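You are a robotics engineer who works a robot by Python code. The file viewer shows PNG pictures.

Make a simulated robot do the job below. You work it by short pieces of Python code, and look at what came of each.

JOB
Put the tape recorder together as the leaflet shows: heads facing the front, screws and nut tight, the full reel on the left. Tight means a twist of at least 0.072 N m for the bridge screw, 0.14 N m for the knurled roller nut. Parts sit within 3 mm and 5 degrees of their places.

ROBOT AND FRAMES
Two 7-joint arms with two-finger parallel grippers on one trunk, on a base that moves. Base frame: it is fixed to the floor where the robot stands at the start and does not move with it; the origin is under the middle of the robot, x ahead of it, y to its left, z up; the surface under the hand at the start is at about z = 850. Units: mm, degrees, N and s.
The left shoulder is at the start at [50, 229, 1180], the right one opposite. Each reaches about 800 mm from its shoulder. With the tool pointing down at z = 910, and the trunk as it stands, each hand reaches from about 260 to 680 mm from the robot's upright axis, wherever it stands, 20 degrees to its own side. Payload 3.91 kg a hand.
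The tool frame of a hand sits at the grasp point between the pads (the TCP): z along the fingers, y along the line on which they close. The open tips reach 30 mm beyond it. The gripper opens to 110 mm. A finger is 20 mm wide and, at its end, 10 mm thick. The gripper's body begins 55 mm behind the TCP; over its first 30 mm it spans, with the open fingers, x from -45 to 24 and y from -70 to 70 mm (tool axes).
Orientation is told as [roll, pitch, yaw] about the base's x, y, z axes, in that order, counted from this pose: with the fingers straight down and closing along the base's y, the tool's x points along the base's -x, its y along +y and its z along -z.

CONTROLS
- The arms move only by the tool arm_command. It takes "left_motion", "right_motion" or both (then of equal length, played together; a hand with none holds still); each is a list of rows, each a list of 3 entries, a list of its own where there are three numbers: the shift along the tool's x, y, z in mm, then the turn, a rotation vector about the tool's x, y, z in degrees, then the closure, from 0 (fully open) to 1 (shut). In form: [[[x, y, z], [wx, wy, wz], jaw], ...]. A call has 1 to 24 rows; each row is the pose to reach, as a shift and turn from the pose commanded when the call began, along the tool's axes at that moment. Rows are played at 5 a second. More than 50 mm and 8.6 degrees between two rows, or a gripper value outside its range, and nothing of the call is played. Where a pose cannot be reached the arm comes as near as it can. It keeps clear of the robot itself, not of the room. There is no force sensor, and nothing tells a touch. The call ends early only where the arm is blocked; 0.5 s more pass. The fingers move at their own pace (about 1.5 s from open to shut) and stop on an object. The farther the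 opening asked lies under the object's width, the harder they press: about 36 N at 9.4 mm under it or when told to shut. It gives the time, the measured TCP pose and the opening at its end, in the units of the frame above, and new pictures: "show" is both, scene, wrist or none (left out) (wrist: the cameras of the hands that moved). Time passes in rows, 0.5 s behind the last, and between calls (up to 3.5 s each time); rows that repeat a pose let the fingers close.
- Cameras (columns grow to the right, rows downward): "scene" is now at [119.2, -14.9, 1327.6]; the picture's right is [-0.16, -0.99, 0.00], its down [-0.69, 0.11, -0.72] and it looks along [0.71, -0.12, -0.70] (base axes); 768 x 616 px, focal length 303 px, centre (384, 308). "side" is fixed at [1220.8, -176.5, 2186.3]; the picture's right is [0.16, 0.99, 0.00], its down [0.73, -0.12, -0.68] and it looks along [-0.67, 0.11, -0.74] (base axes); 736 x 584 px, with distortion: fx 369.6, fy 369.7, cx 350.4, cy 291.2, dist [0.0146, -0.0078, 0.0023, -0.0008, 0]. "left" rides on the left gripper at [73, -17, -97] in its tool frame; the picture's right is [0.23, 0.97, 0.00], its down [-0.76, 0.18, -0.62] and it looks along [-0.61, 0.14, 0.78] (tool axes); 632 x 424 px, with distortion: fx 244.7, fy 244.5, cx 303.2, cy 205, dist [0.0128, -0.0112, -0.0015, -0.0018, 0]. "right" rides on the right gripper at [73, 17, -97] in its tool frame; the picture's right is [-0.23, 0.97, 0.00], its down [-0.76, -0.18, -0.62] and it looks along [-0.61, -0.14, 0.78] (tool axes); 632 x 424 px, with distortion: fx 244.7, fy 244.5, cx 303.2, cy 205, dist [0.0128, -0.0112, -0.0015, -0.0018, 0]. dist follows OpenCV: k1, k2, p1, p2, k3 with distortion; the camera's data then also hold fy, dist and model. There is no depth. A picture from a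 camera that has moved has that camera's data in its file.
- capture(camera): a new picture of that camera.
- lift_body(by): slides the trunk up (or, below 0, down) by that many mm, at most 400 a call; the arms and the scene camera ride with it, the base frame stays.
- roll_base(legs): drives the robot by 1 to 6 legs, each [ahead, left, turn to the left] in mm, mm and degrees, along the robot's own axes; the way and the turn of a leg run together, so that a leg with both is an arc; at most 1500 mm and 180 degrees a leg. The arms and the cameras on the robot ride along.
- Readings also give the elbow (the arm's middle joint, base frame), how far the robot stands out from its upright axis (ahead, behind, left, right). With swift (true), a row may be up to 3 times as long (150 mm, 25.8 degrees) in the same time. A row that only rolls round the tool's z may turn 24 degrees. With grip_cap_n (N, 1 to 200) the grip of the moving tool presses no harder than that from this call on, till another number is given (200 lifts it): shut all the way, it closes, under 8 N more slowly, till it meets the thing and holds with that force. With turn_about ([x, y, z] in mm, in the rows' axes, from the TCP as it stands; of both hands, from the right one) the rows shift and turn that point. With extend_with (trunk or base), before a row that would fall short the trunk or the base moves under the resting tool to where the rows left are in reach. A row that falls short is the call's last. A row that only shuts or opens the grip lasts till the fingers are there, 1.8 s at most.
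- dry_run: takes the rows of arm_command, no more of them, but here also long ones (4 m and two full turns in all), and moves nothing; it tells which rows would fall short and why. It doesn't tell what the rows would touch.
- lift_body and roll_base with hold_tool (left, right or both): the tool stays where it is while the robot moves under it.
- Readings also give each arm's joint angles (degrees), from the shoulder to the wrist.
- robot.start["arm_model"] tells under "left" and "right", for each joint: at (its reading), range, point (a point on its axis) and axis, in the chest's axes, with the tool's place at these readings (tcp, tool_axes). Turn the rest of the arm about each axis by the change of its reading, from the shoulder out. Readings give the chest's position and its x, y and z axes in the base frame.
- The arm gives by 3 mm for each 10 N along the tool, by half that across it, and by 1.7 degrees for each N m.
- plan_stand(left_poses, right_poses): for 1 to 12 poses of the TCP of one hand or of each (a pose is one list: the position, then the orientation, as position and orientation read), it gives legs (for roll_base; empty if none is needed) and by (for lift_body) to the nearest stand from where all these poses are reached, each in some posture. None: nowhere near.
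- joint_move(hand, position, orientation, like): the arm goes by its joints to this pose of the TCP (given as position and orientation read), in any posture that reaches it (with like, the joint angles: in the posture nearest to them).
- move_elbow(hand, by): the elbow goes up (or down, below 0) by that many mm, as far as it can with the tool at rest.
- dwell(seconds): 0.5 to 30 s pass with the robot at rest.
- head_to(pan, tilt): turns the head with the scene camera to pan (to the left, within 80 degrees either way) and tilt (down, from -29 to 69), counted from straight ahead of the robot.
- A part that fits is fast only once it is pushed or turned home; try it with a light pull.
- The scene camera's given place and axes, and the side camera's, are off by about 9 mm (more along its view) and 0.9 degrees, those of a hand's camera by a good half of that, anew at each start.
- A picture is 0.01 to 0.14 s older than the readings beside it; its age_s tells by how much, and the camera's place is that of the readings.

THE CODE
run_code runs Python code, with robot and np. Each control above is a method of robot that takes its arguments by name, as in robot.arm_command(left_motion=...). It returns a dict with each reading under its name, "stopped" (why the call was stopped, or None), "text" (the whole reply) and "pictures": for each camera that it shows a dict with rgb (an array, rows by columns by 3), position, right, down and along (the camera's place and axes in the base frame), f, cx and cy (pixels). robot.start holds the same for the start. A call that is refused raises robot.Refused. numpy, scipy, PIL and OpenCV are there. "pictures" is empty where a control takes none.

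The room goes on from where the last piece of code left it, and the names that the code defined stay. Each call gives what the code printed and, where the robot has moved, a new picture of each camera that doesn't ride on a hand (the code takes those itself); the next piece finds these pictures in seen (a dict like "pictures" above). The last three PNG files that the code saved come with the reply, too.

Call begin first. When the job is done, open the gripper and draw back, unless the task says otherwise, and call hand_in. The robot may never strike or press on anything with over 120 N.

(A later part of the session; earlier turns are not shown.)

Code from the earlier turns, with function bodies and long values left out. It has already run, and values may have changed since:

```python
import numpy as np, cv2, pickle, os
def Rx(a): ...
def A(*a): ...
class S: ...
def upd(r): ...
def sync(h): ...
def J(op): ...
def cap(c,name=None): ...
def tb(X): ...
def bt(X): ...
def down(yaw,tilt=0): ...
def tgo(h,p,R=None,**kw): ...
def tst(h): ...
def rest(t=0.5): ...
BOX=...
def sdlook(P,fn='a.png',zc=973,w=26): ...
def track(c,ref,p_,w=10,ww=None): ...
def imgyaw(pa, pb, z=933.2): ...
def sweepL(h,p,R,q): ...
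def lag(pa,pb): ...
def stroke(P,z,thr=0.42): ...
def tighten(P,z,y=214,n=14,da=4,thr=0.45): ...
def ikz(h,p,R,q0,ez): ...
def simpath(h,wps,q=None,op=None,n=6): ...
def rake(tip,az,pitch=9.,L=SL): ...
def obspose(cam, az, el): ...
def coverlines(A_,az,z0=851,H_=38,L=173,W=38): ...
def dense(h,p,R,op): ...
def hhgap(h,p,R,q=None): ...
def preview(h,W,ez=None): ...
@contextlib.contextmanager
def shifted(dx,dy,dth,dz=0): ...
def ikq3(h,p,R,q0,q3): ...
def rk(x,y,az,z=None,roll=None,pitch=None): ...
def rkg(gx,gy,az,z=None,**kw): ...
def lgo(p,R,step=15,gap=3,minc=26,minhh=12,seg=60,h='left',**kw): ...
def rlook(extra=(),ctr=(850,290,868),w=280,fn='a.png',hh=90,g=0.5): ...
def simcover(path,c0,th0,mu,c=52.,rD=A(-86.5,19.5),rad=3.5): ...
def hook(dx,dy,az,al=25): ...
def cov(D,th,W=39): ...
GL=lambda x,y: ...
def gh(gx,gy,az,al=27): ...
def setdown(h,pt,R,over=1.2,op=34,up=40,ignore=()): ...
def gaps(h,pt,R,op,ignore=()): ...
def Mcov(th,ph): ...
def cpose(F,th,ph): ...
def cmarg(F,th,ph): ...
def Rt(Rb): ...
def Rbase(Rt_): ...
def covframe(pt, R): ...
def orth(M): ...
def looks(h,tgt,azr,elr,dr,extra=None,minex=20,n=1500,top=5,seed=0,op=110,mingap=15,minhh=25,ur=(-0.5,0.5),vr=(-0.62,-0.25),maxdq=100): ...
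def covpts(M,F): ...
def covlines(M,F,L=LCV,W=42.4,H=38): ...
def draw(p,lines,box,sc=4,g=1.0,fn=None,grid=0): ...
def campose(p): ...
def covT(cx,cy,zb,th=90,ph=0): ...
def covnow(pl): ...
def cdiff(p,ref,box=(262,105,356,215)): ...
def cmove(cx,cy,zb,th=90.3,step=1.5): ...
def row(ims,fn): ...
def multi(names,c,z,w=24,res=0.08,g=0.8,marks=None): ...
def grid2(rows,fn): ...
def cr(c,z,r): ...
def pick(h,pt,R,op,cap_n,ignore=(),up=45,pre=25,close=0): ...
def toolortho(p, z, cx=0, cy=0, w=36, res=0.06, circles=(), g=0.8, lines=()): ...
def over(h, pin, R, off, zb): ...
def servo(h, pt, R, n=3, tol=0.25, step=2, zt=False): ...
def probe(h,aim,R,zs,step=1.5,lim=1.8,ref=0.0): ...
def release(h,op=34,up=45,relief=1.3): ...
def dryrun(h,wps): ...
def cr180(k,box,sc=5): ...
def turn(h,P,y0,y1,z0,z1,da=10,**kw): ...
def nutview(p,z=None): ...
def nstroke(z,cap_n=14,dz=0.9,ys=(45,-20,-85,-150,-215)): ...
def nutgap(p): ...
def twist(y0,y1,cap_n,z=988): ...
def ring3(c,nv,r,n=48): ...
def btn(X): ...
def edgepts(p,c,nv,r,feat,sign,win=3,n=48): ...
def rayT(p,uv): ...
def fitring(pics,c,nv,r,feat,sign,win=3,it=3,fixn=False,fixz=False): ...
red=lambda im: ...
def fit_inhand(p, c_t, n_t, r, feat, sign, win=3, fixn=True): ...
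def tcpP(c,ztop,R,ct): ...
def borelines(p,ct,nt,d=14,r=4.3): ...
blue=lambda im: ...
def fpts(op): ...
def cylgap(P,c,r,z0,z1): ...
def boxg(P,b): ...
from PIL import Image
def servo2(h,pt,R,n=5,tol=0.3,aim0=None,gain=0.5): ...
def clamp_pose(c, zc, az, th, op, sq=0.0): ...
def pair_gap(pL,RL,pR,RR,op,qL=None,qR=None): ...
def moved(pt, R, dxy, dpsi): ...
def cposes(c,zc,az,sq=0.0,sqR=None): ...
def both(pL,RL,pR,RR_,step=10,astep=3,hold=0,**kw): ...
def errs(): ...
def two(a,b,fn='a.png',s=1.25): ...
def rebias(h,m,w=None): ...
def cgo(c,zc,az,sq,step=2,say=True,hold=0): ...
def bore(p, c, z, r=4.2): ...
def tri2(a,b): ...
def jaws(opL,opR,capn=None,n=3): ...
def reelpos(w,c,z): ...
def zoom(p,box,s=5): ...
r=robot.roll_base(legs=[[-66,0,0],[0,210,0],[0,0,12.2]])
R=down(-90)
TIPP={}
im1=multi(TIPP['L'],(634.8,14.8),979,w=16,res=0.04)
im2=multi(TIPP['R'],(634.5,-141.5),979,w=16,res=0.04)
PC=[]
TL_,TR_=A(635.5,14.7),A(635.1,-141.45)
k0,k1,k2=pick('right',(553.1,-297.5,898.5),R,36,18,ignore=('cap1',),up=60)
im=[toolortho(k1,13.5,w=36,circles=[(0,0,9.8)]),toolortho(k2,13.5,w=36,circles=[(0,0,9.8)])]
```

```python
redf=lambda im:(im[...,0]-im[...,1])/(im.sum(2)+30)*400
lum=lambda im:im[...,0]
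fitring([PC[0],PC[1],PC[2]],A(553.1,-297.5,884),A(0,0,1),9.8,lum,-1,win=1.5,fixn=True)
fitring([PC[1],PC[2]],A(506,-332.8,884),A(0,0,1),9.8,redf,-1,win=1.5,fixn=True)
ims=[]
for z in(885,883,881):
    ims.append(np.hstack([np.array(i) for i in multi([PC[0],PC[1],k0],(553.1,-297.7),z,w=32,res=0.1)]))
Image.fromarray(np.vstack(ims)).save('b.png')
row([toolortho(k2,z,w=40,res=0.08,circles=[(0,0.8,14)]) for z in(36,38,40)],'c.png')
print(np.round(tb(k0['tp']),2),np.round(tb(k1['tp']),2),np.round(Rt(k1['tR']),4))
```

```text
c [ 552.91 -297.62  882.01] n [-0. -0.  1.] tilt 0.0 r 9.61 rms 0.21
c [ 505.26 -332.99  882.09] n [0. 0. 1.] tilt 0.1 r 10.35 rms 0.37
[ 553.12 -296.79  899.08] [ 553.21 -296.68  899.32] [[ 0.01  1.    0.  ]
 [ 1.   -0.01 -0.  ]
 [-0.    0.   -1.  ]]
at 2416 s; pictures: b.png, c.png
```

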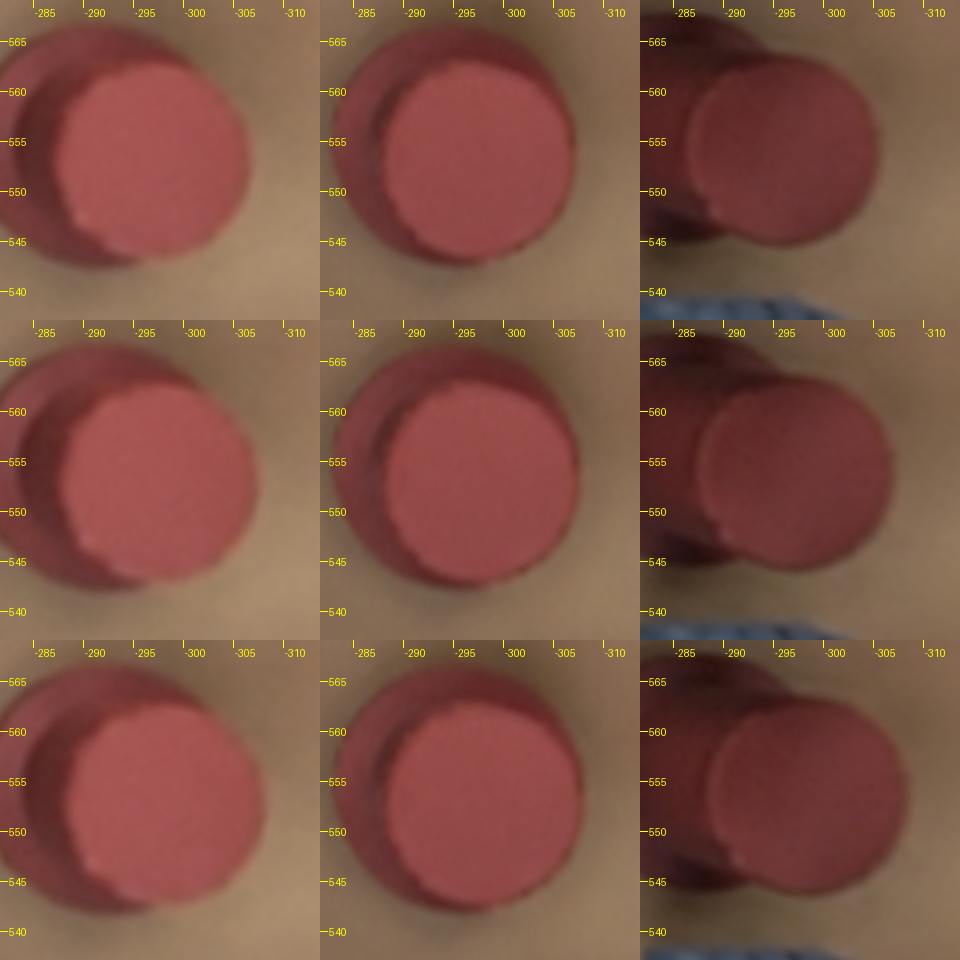

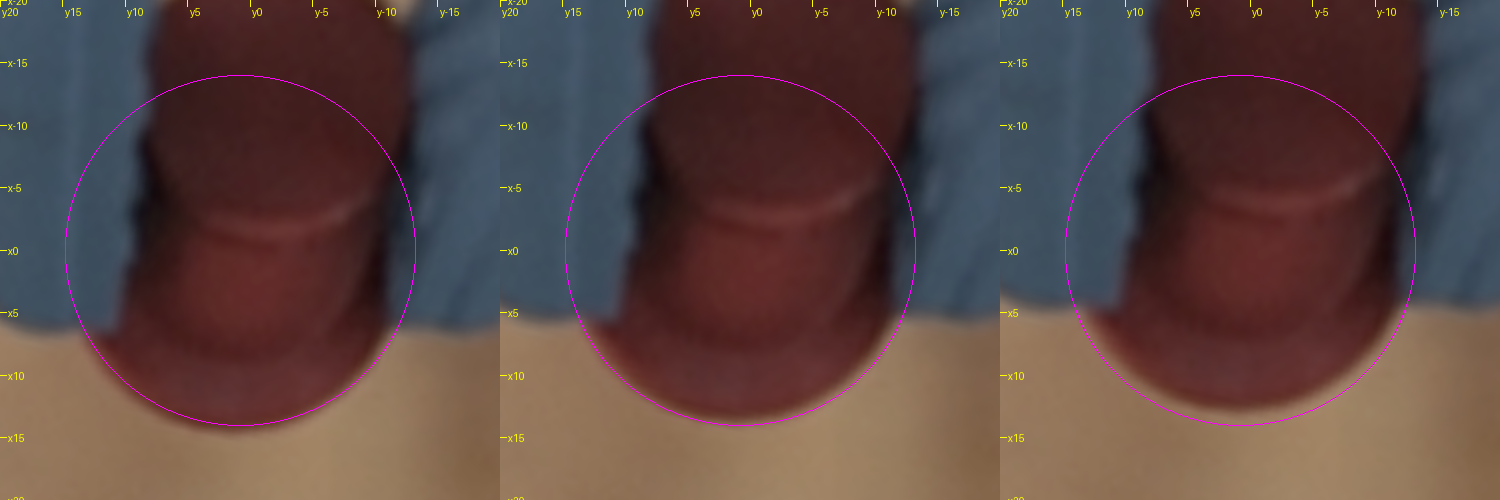

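```python
BOX.pop('cap1');offC=(-0.95,0.7,41.3)
tgt=over('right',TL_,R,offC,979+2.5);print(tgt)
lgo(bt(A(553,-297,1050)),R,step=15,h='right')
lgo(bt(A(tgt[0],tgt[1],1050)),R,step=18,h='right')
tgo('right',tgt+A(0,0,6),R,step=8,gap=None,quiet=True)
aim,p=servo2('right',tgt,R,tol=0.35)
out=probe('right',aim,R,[1020.5,1019,1017.5,1016,1014],lim=2.0)
Image.fromarray(out[-1]['rgb']).resize((1264,848),Image.LANCZOS).save('a.png')
```

```text
[ 634.8    15.65 1022.8 ]
  e [ 0.05 -0.33  0.11]
 z 1020.5 meas [ 634.91   15.38 1020.87] dz 0.37 op 19.2
 z 1019 meas [ 635.55   15.11 1019.47] dz 0.47 op 19.2
 z 1017.5 meas [ 635.24   15.86 1018.53] dz 1.03 op 19.2
 z 1016 meas [ 635.03   15.4  1016.52] dz 0.52 op 19.2
 z 1014 meas [ 634.28   15.35 1014.01] dz 0.01 op 19.2
at 2432 s; pictures: scene, side, a.png
```

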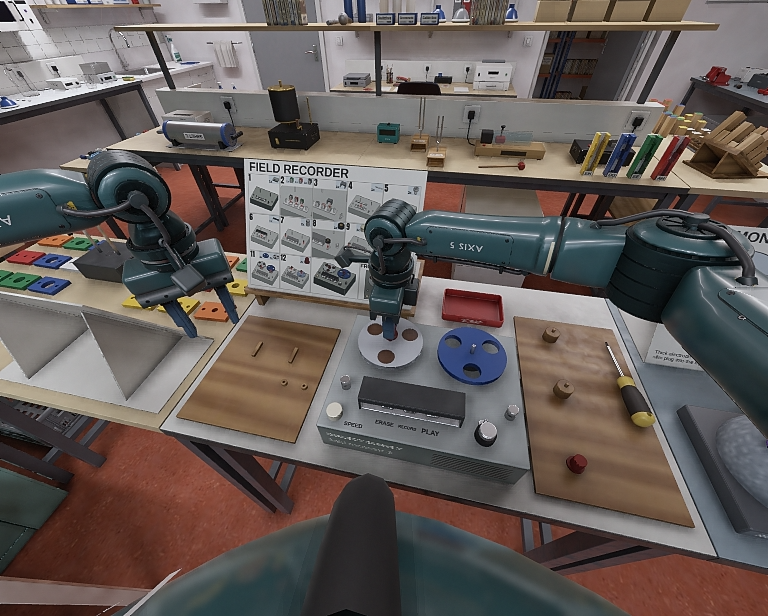

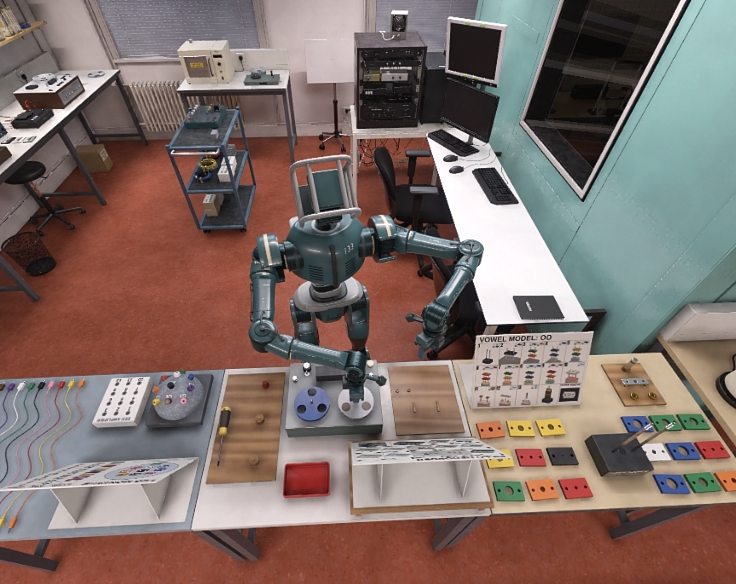

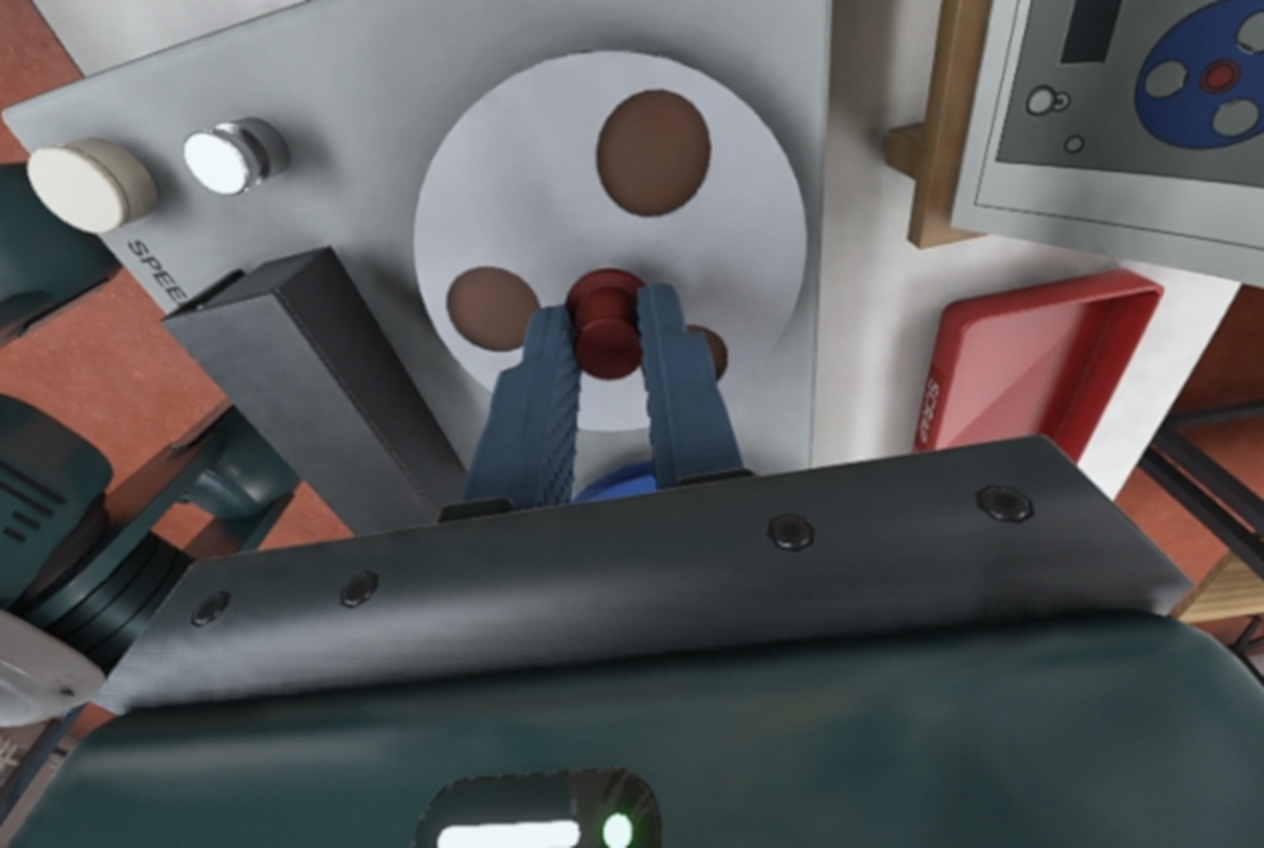

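```python
out=probe('right',aim,R,[1011,1008,1005,1003,1001.5,1000,998.5,997,995.5],lim=2.6)
Image.fromarray(out[-1]['rgb']).resize((1264,848),Image.LANCZOS).save('a.png')
```

```text
z 1011 meas [ 634.45   14.13 1011.19] dz 0.19 op 19.2
 z 1008 meas [ 634.72   15.06 1007.62] dz -0.38 op 19.2
 z 1005 meas [ 634.77   15.41 1004.97] dz -0.03 op 19.2
 z 1003 meas [ 634.44   15.4  1003.44] dz 0.44 op 19.2
 z 1001.5 meas [ 634.07   15.84 1002.23] dz 0.73 op 19.2
 z 1000 meas [ 634.61   15.82 1001.15] dz 1.15 op 19.2
 z 998.5 meas [633.99  15.17 998.42] dz -0.08 op 19.2
 z 997 meas [633.95  15.25 998.48] dz 1.48 op 19.2
 z 995.5 meas [633.91  15.23 998.5 ] dz 3.0 op 19.2
at 2441 s; pictures: scene, side, a.png
```

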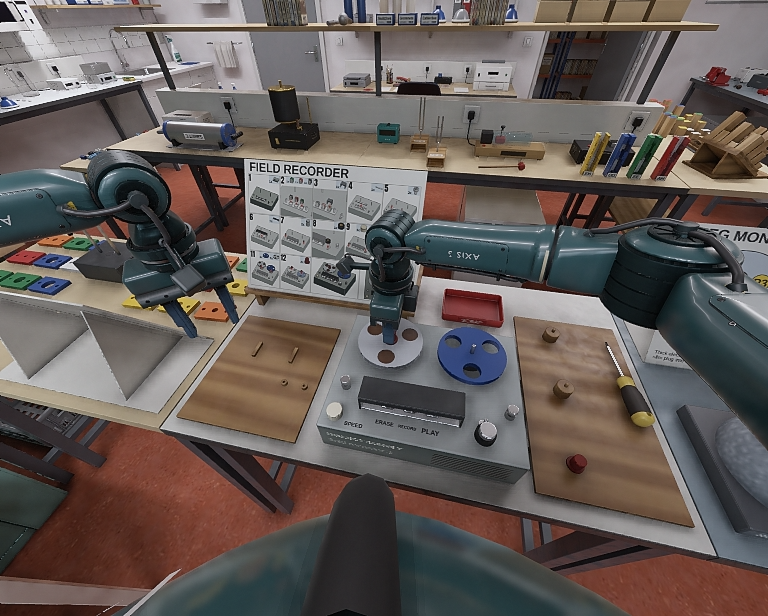

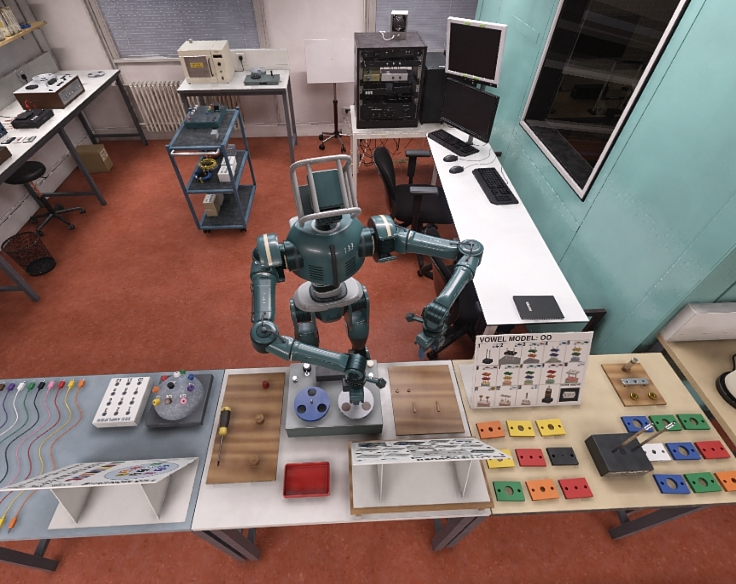

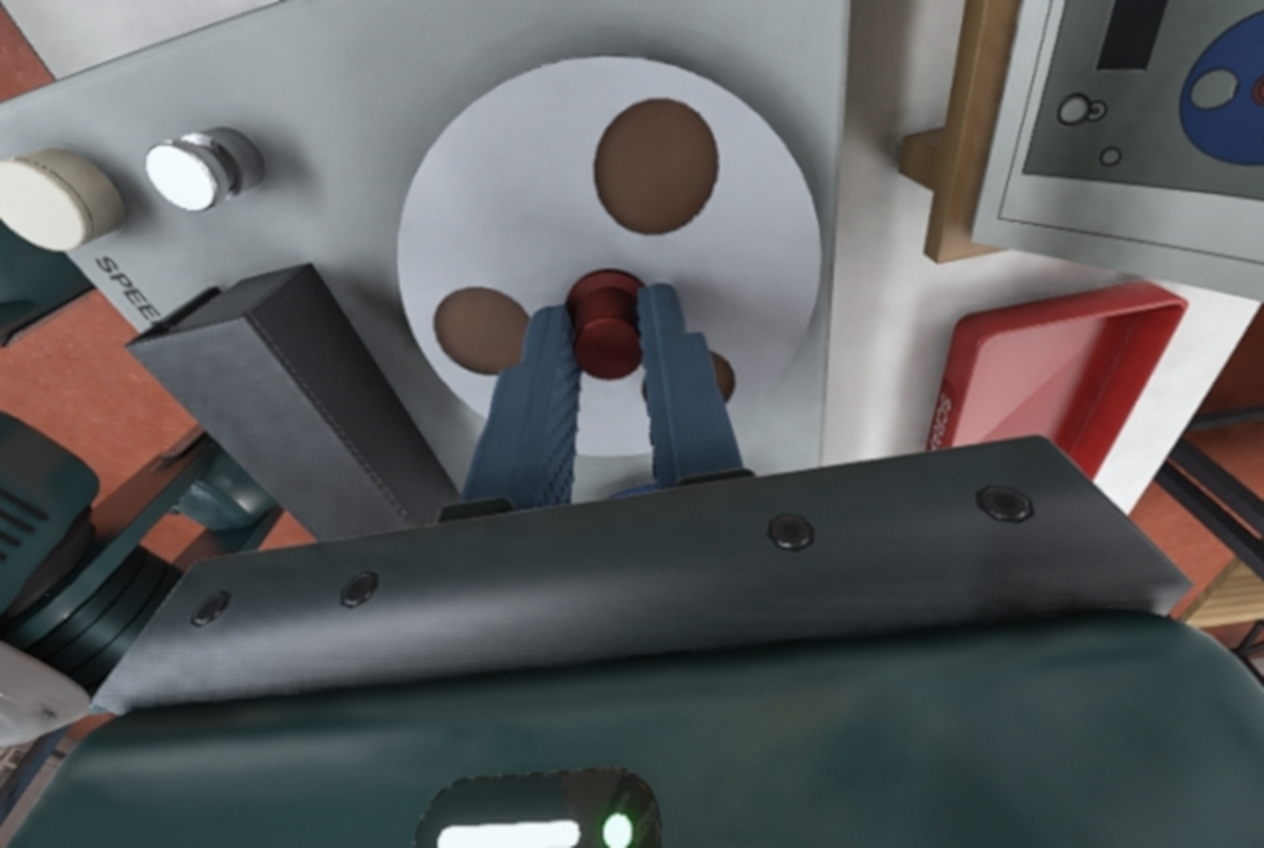

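```python
out=probe('right',aim,R,[993.5,998,1000,1001.5,998,995],lim=9)
```

```text
z 993.5 meas [633.94  15.06 998.68] dz 5.18 op 19.2
 z 998 meas [634.54  15.8  998.73] dz 0.73 op 19.2
 z 1000 meas [634.49  15.91 998.7 ] dz -1.3 op 19.2
 z 1001.5 meas [634.5   15.92 998.67] dz -2.83 op 19.2
 z 998 meas [634.56  15.77 998.74] dz 0.74 op 19.2
 z 995 meas [634.71  15.87 998.87] dz 3.87 op 19.2
at 2448 s; pictures: scene, side
```

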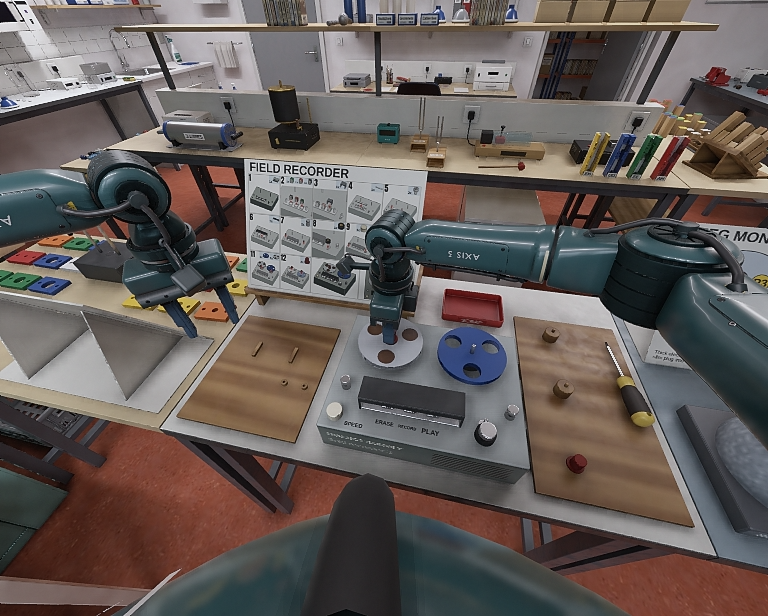

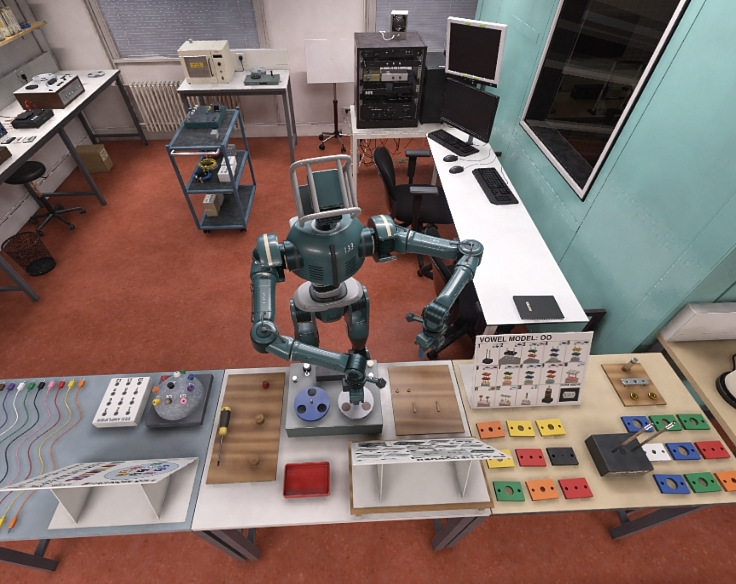

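```python
pa,pb=release('right',op=36,up=55,relief=3.2)
BOX['capL']=(621,649,0,29,982)
lgo(bt(A(540,-300,1045)),R,step=20,h='right')
lgo(bt(A(505.6,-333,1000)),R,step=15,h='right')
print(gaps('right',A(505.6,-333.2,898.5),R,36,ignore=('cap2',)))
k0,k1,k2=pick('right',(505.5,-333.4,898.8),R,36,18,ignore=('cap2',),up=60)
zt=tb(k1['tp'])[2]-882.0;print(zt)
row([toolortho(k2,zt,w=36,circles=[(0,0,9.8)]),toolortho(k2,zt+22.7,w=36,circles=[(0,0.8,14)])],'b.png')
Image.fromarray(pb['rgb']).resize((1264,848),Image.LANCZOS).save('a.png')
```

```text
{'table': 17.5, 'boardR': 10.5}
 fine err [-0.28  0.06  0.05] [-0.09 -0.02 -0.28] 
 fine err [-0.32  0.02  0.38] [0.19 0.   0.11] 
at [ 505.2 -332.8  898.6]
op 19.3 [ 505.  -332.8  898.7]
op 19.3
16.743483869859915
at 2470 s; pictures: scene, side, b.png, a.png
```

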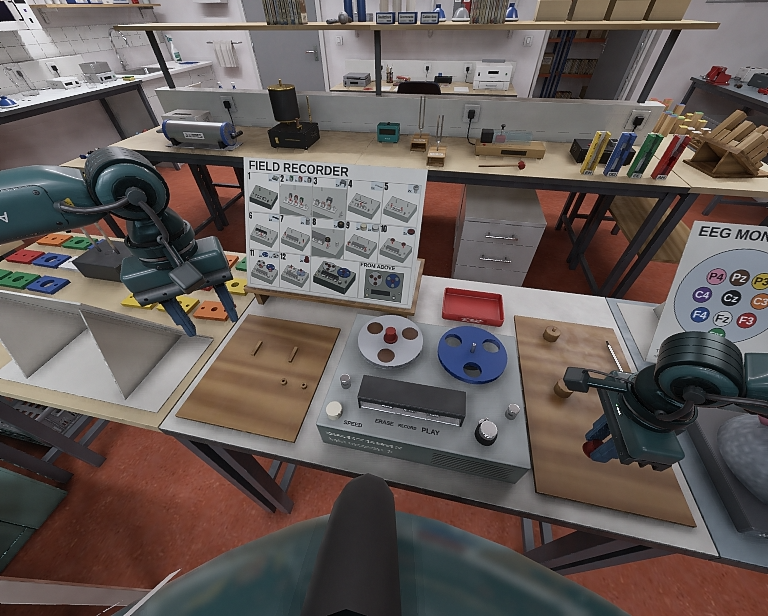

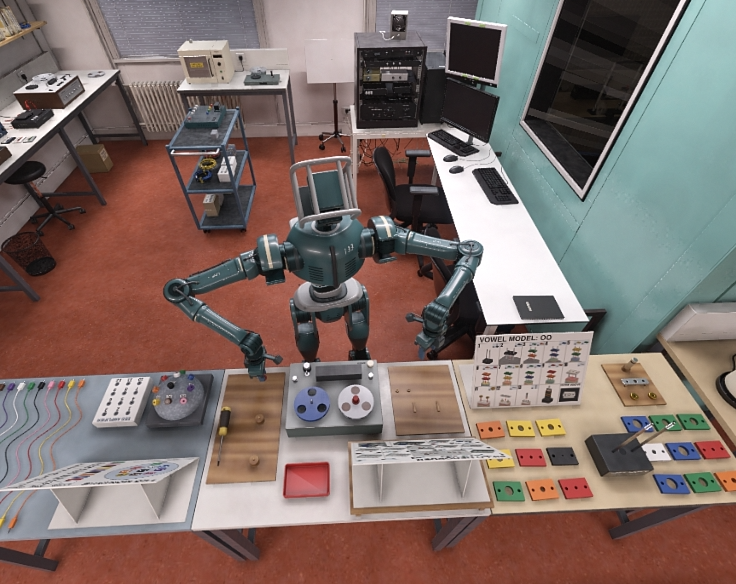

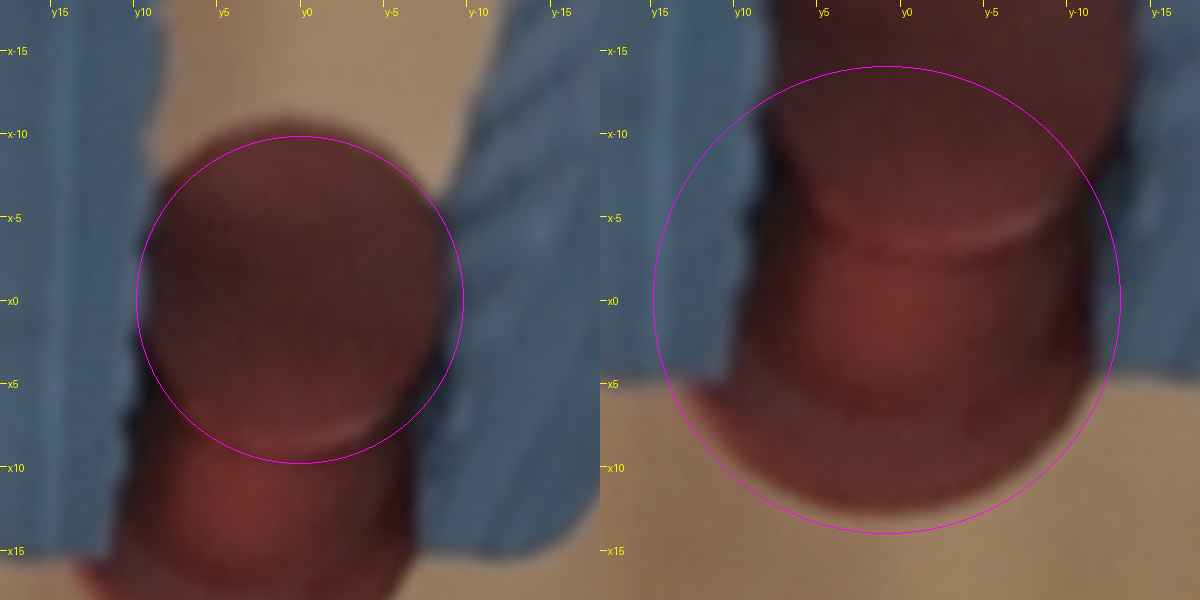

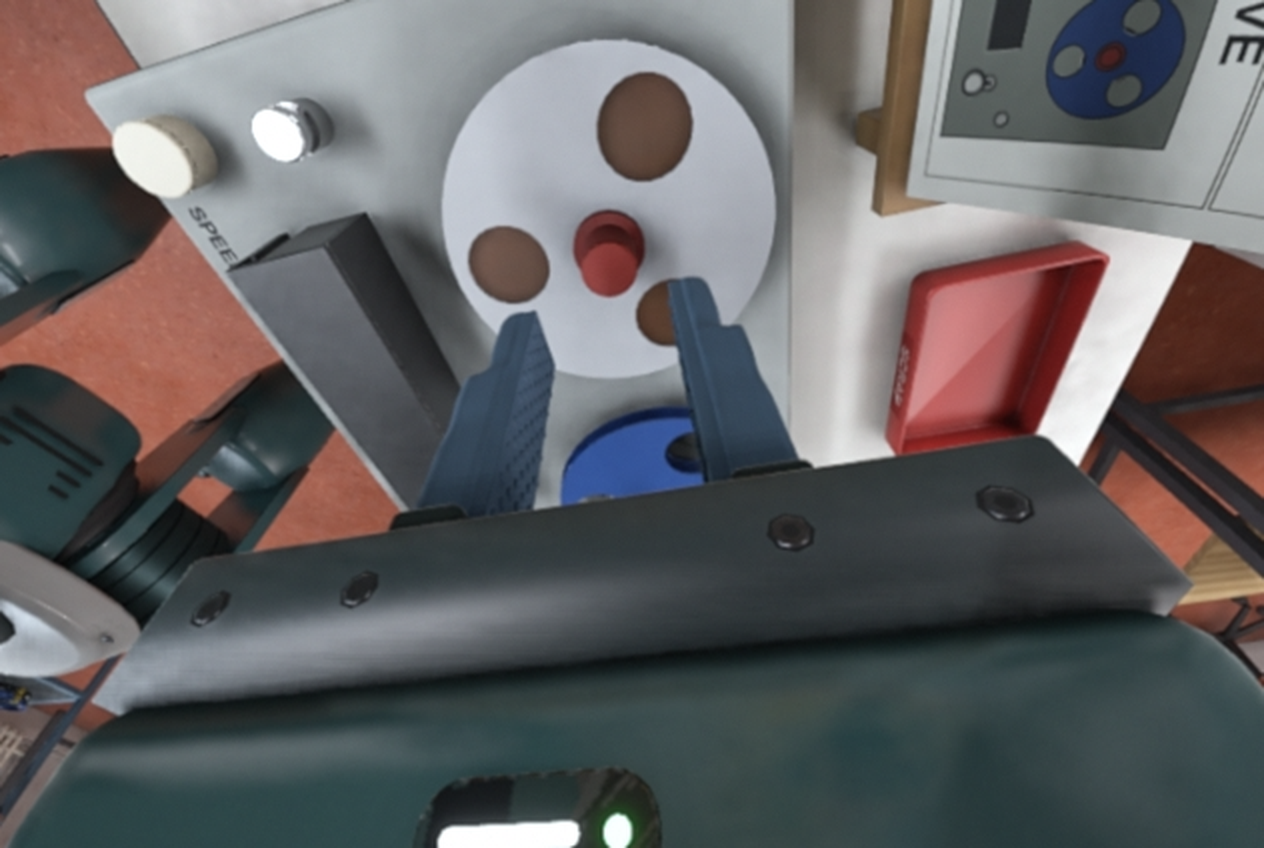

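```python
BOX.pop('cap2');offC=(-0.95,0.7,40.7)
tgt=over('right',TR_,R,offC,979+2.5);print(tgt)
lgo(bt(A(520,-320,1048)),R,step=15,h='right')
lgo(bt(A(tgt[0],tgt[1],1048)),R,step=18,h='right')
tgo('right',tgt+A(0,0,6),R,step=8,gap=None,quiet=True)
aim,p=servo2('right',tgt,R,tol=0.35)
out=probe('right',aim,R,[1020,1018.5,1017,1015.5,1013,1009,1005,1002,1000,998.5,997,995.5,994],lim=2.6)
Image.fromarray(out[-1]['rgb']).resize((1264,848),Image.LANCZOS).save('a.png')
```

```text
[ 634.4 -140.5 1022.2]
  e [-1.01  0.33 -0.06]
  e [-1.17  0.42  0.01]
  e [ 0.82  0.41 -0.11]
  e [ 0.8  -0.55 -0.37]
  e [ 0.03 -0.24 -0.3 ]
 z 1020 meas [ 633.52 -140.4  1020.21] dz 0.21 op 19.3
 z 1018.5 meas [ 634.27 -140.49 1018.6 ] dz 0.1 op 19.3
 z 1017 meas [ 634.13 -140.31 1017.89] dz 0.89 op 19.3
 z 1015.5 meas [ 634.21 -140.14 1015.23] dz -0.27 op 19.3
 z 1013 meas [ 634.34 -139.86 1013.06] dz 0.06 op 19.3
 z 1009 meas [ 633.7  -139.93 1010.36] dz 1.36 op 19.3
 z 1005 meas [ 634.64 -139.88 1004.89] dz -0.11 op 19.3
 z 1002 meas [ 634.58 -140.13 1002.05] dz 0.05 op 19.3
 z 1000 meas [ 634.13 -140.08  999.76] dz -0.24 op 19.3
 z 998.5 meas [ 634.46 -140.46  999.48] dz 0.98 op 19.3
 z 997 meas [ 634.61 -140.36  999.24] dz 2.24 op 19.3
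 z 995.5 meas [ 634.38 -140.21  999.06] dz 3.56 op 19.3
at 2496 s; pictures: scene, side, a.png
```

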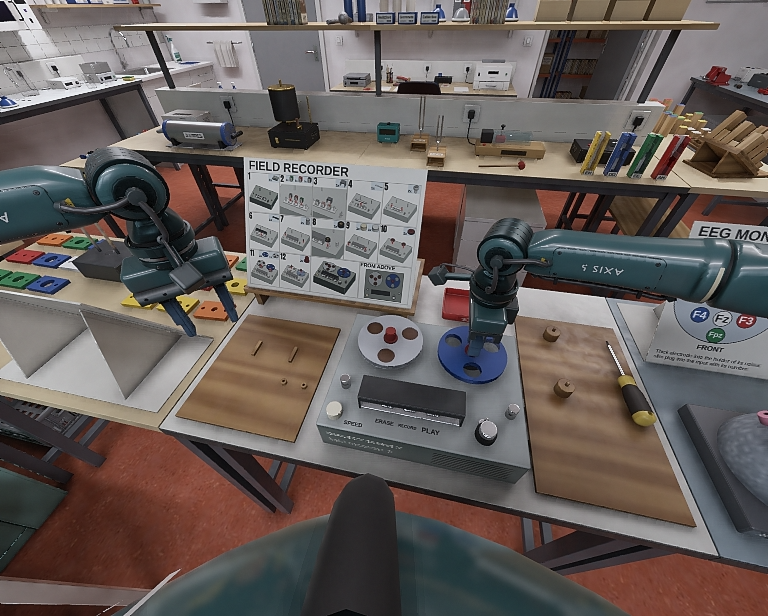

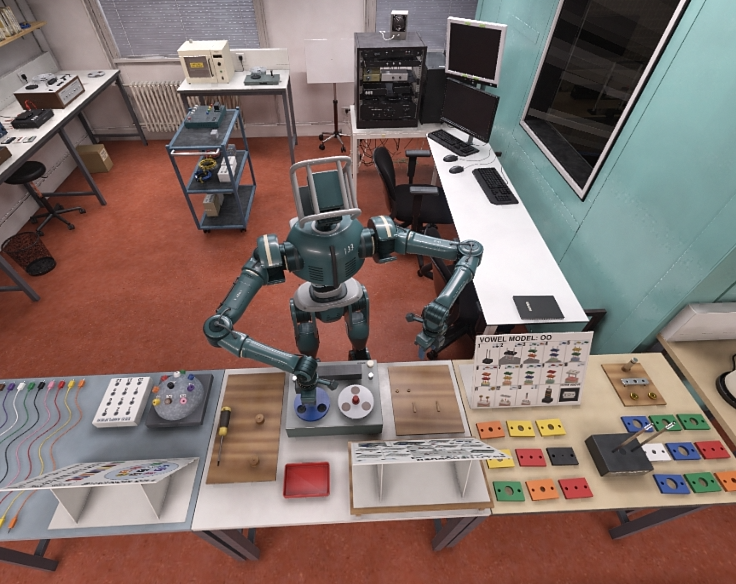

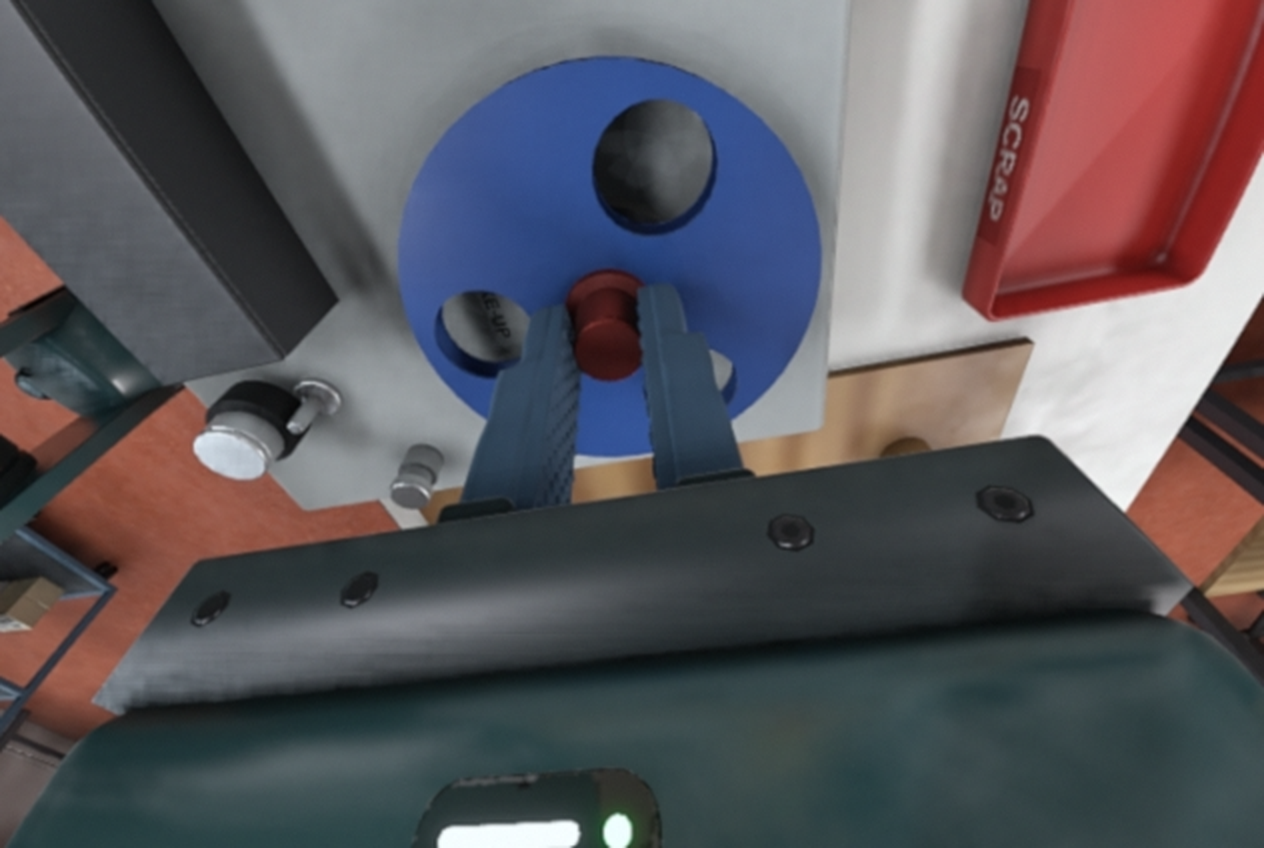

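```python
out=probe('right',aim,R,[994,992.5,997.5,1000,1001.3,997.5,995],lim=9)
```

```text
z 994 meas [ 634.16 -140.33  998.66] dz 4.66 op 19.3
 z 992.5 meas [ 633.73 -140.62  998.27] dz 5.77 op 19.3
 z 997.5 meas [ 634.22 -140.23  999.34] dz 1.84 op 19.3
 z 1000 meas [ 634.33 -140.15  999.25] dz -0.75 op 19.3
 z 1001.3 meas [ 634.66 -140.66  998.66] dz -2.64 op 19.3
 z 997.5 meas [ 633.95 -140.69  998.67] dz 1.17 op 19.3
 z 995 meas [ 634.03 -140.7   998.65] dz 3.65 op 19.3
at 2504 s; pictures: scene, side
```

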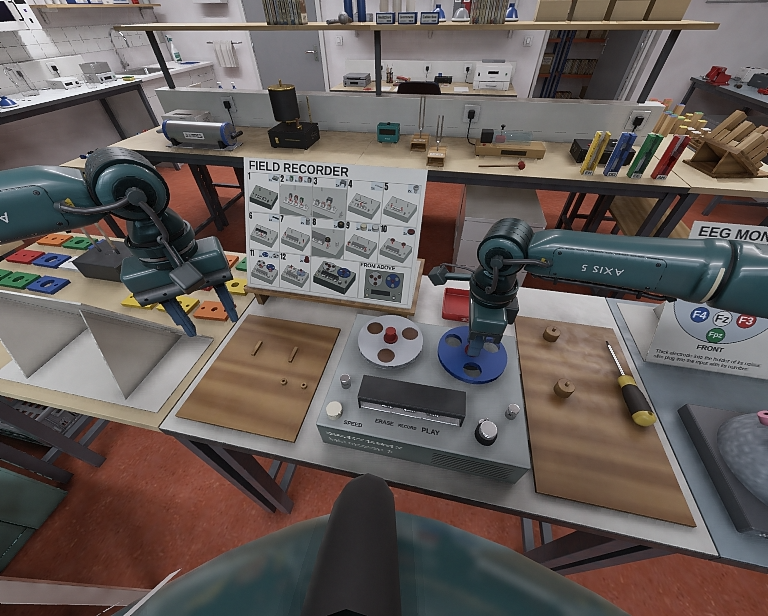

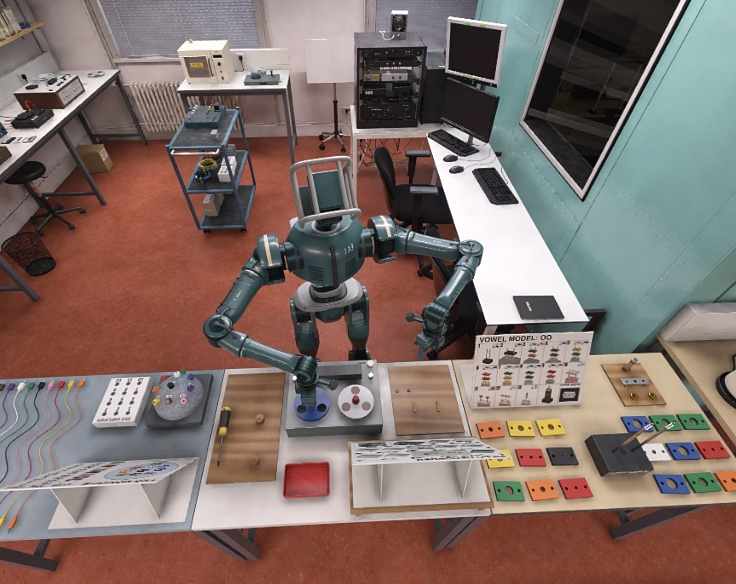

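```python
pa,pb=release('right',op=36,up=60,relief=3.3)
BOX['capR']=(621,649,-156,-127,982)
Rv=Rbase(Rx(25)@Rt(down(-90)))
lgo(bt(A(560,-90,1130)),Rv,step=20,h='right',jaw=J(108));rest();f1=cap('right')
Image.fromarray(f1['rgb']).resize((1264,848),Image.LANCZOS).save('a.png')
print([k for k in S.pics.keys()][:400])
```

```text
['sc0', 'sd0', 'leaf0', 'L00', 'L01', 'L02', 'L03', 'L04', 'L14', 'L13', 'L12', 'L11', 'L10', 'L258', 'L2137', 'L2236', 'L2356', 'sv1', 'sv2', 'sd1', 'CL0', 'CL1', 'CL2', 'CL3', 'CL4', 'CL5', 'CL6', 'CL7', 'CL8', 'CL9', 'CL10', 'CL11', 'CL12', 'CL13', 'CL14', 'CR0', 'CR1', 'CR2', 'CR3', 'CR4', 'CR5', 'CR6', 'CR7', 'CR8', 'CR9', 'CR10', 'CR11', 'CR12', 'CR13', 'CR14', 'rb1', 'rb2', 'rb3', 'dk1', 'dk2', 'dk3', 'lb1', 'lb2', 'under1', 'under2', 'under3', 'hd1', 'hd2', 'scL', 'sd2', 'dk4', 'dk5', 'dk6', 'dk7', 'dk8', 'sh1', 'br1', 'br2', 'bh1', 'sc1', 'sc2', 'bh2', 'rs1', 'rs2', 'rs3', 'sd_a', 'sd_c', 'sd_now', 'sd_h', 'sd_g0', 'sd_g1', 'sd_l1', 'sd_r', 'sd_l', 'sd_r2', 'sd_r3', 'sd_l2', 'sd_r4', 'sd_l3', 'sd_l4', 't0', 'o0', 'ho2', 'ho2r', 'ho2c', 'ho3', 'ho4', 'ho5', 'ho6', 'u4', 'u5', 'b4L', 'b4R', 'u6', 'leg1', 'leg2', 'leg3', 'ho7', 'sd_back', 'cv1', 'cv2', 'parked', 'cv3', 'cv4', 'cv5', 'cv6', 'cv7', 'cv8', 'cv_in', 'cv_inL', 'cv_in2', 'cv_in3', 'pl0', 'pl1', 'pl2', 'cvp0', 'cvp1', 'cvp2', 'cov_done', 'gd0', 'pm0', 'pm1', 'pm2', 'pm3', 'gd1', 'g1h', 'rol0', 'g2d', 'g2h', 'rl_d', 'rl_h', 'rl_h2', 'kn0', 'kn1', 'kn_h', 'nu0', 'nu_h', 'pt0', 'pt1', 'pt2', 'pt3', 'pt4', 'pt5', 'pt6', 'pt7', 'pl_h', 're0', 're1', 're2', 'p2a', 'p2h']
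at 2512 s; pictures: scene, side, a.png
```

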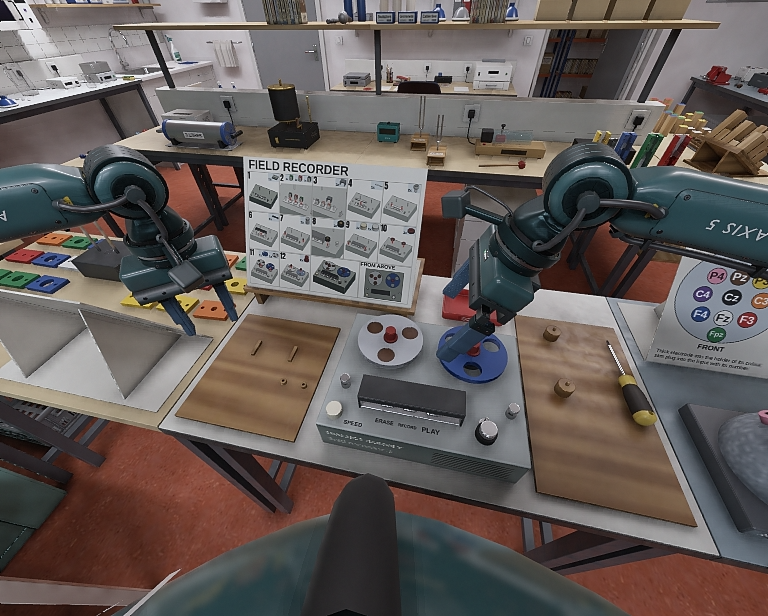

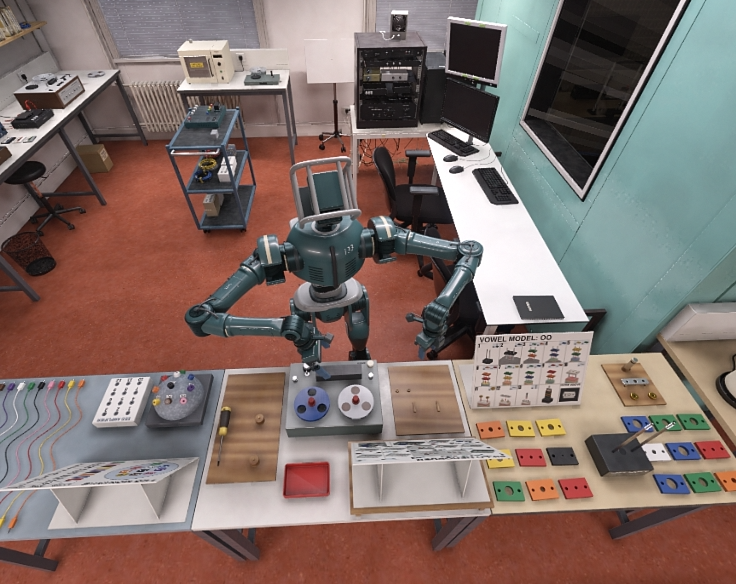

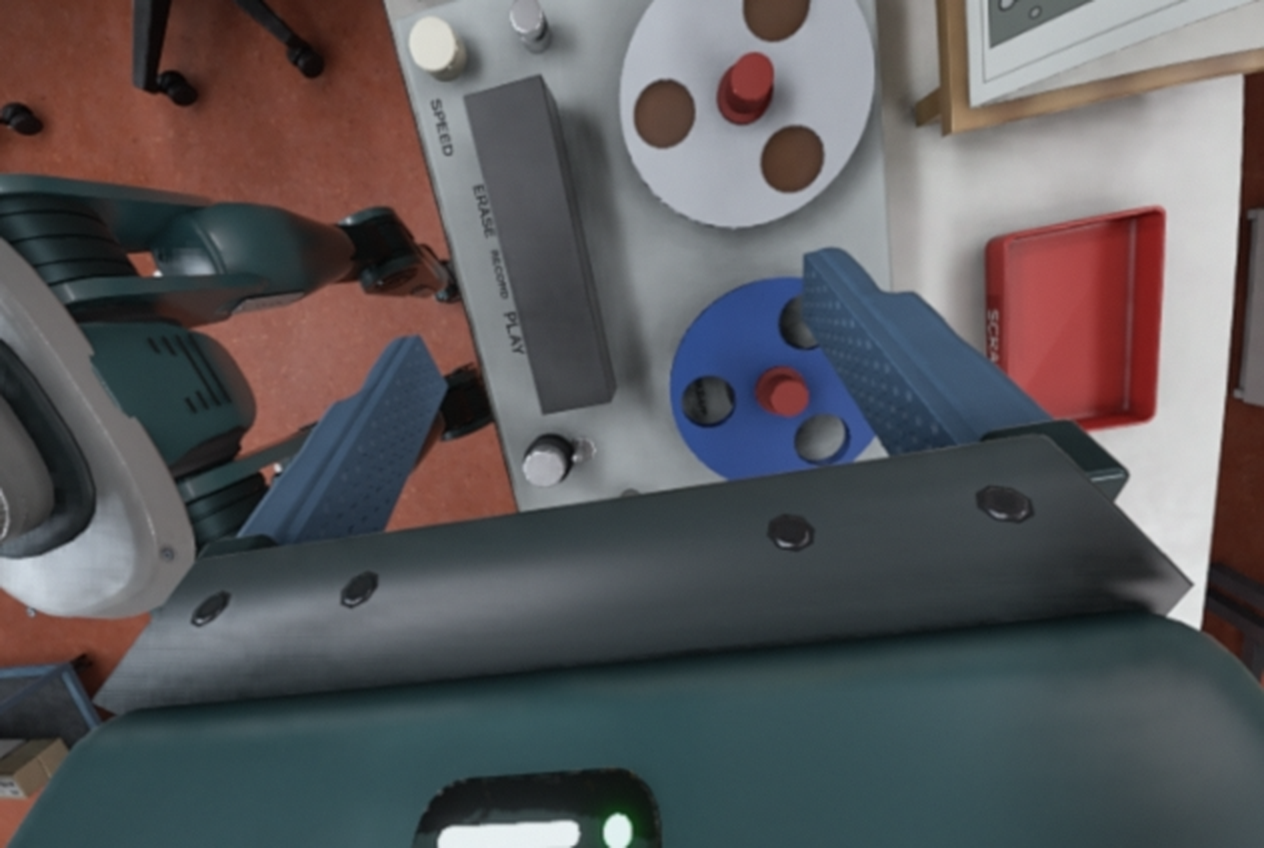

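```python
def sheet(names,fn,s=1.3,nc=2):
    ims=[np.array(Image.fromarray(S.pics[n]['rgb'][:260]).resize((int(632*s),int(260*s)),Image.LANCZOS)) for n in names]
    while len(ims)%nc: ims.append(np.zeros_like(ims[0]))
    Image.fromarray(np.vstack([np.hstack(ims[i:i+nc]) for i in range(0,len(ims),nc)])).save(fn)
sheet(['L00','L01','L02','L03','L04','L14'],'a.png');sheet(['L13','L12','L11','L10'],'b.png');sheet(['L258','L2137','L2236','L2356'],'c.png')
```

```text
at 2512 s; pictures: a.png, b.png, c.png
```

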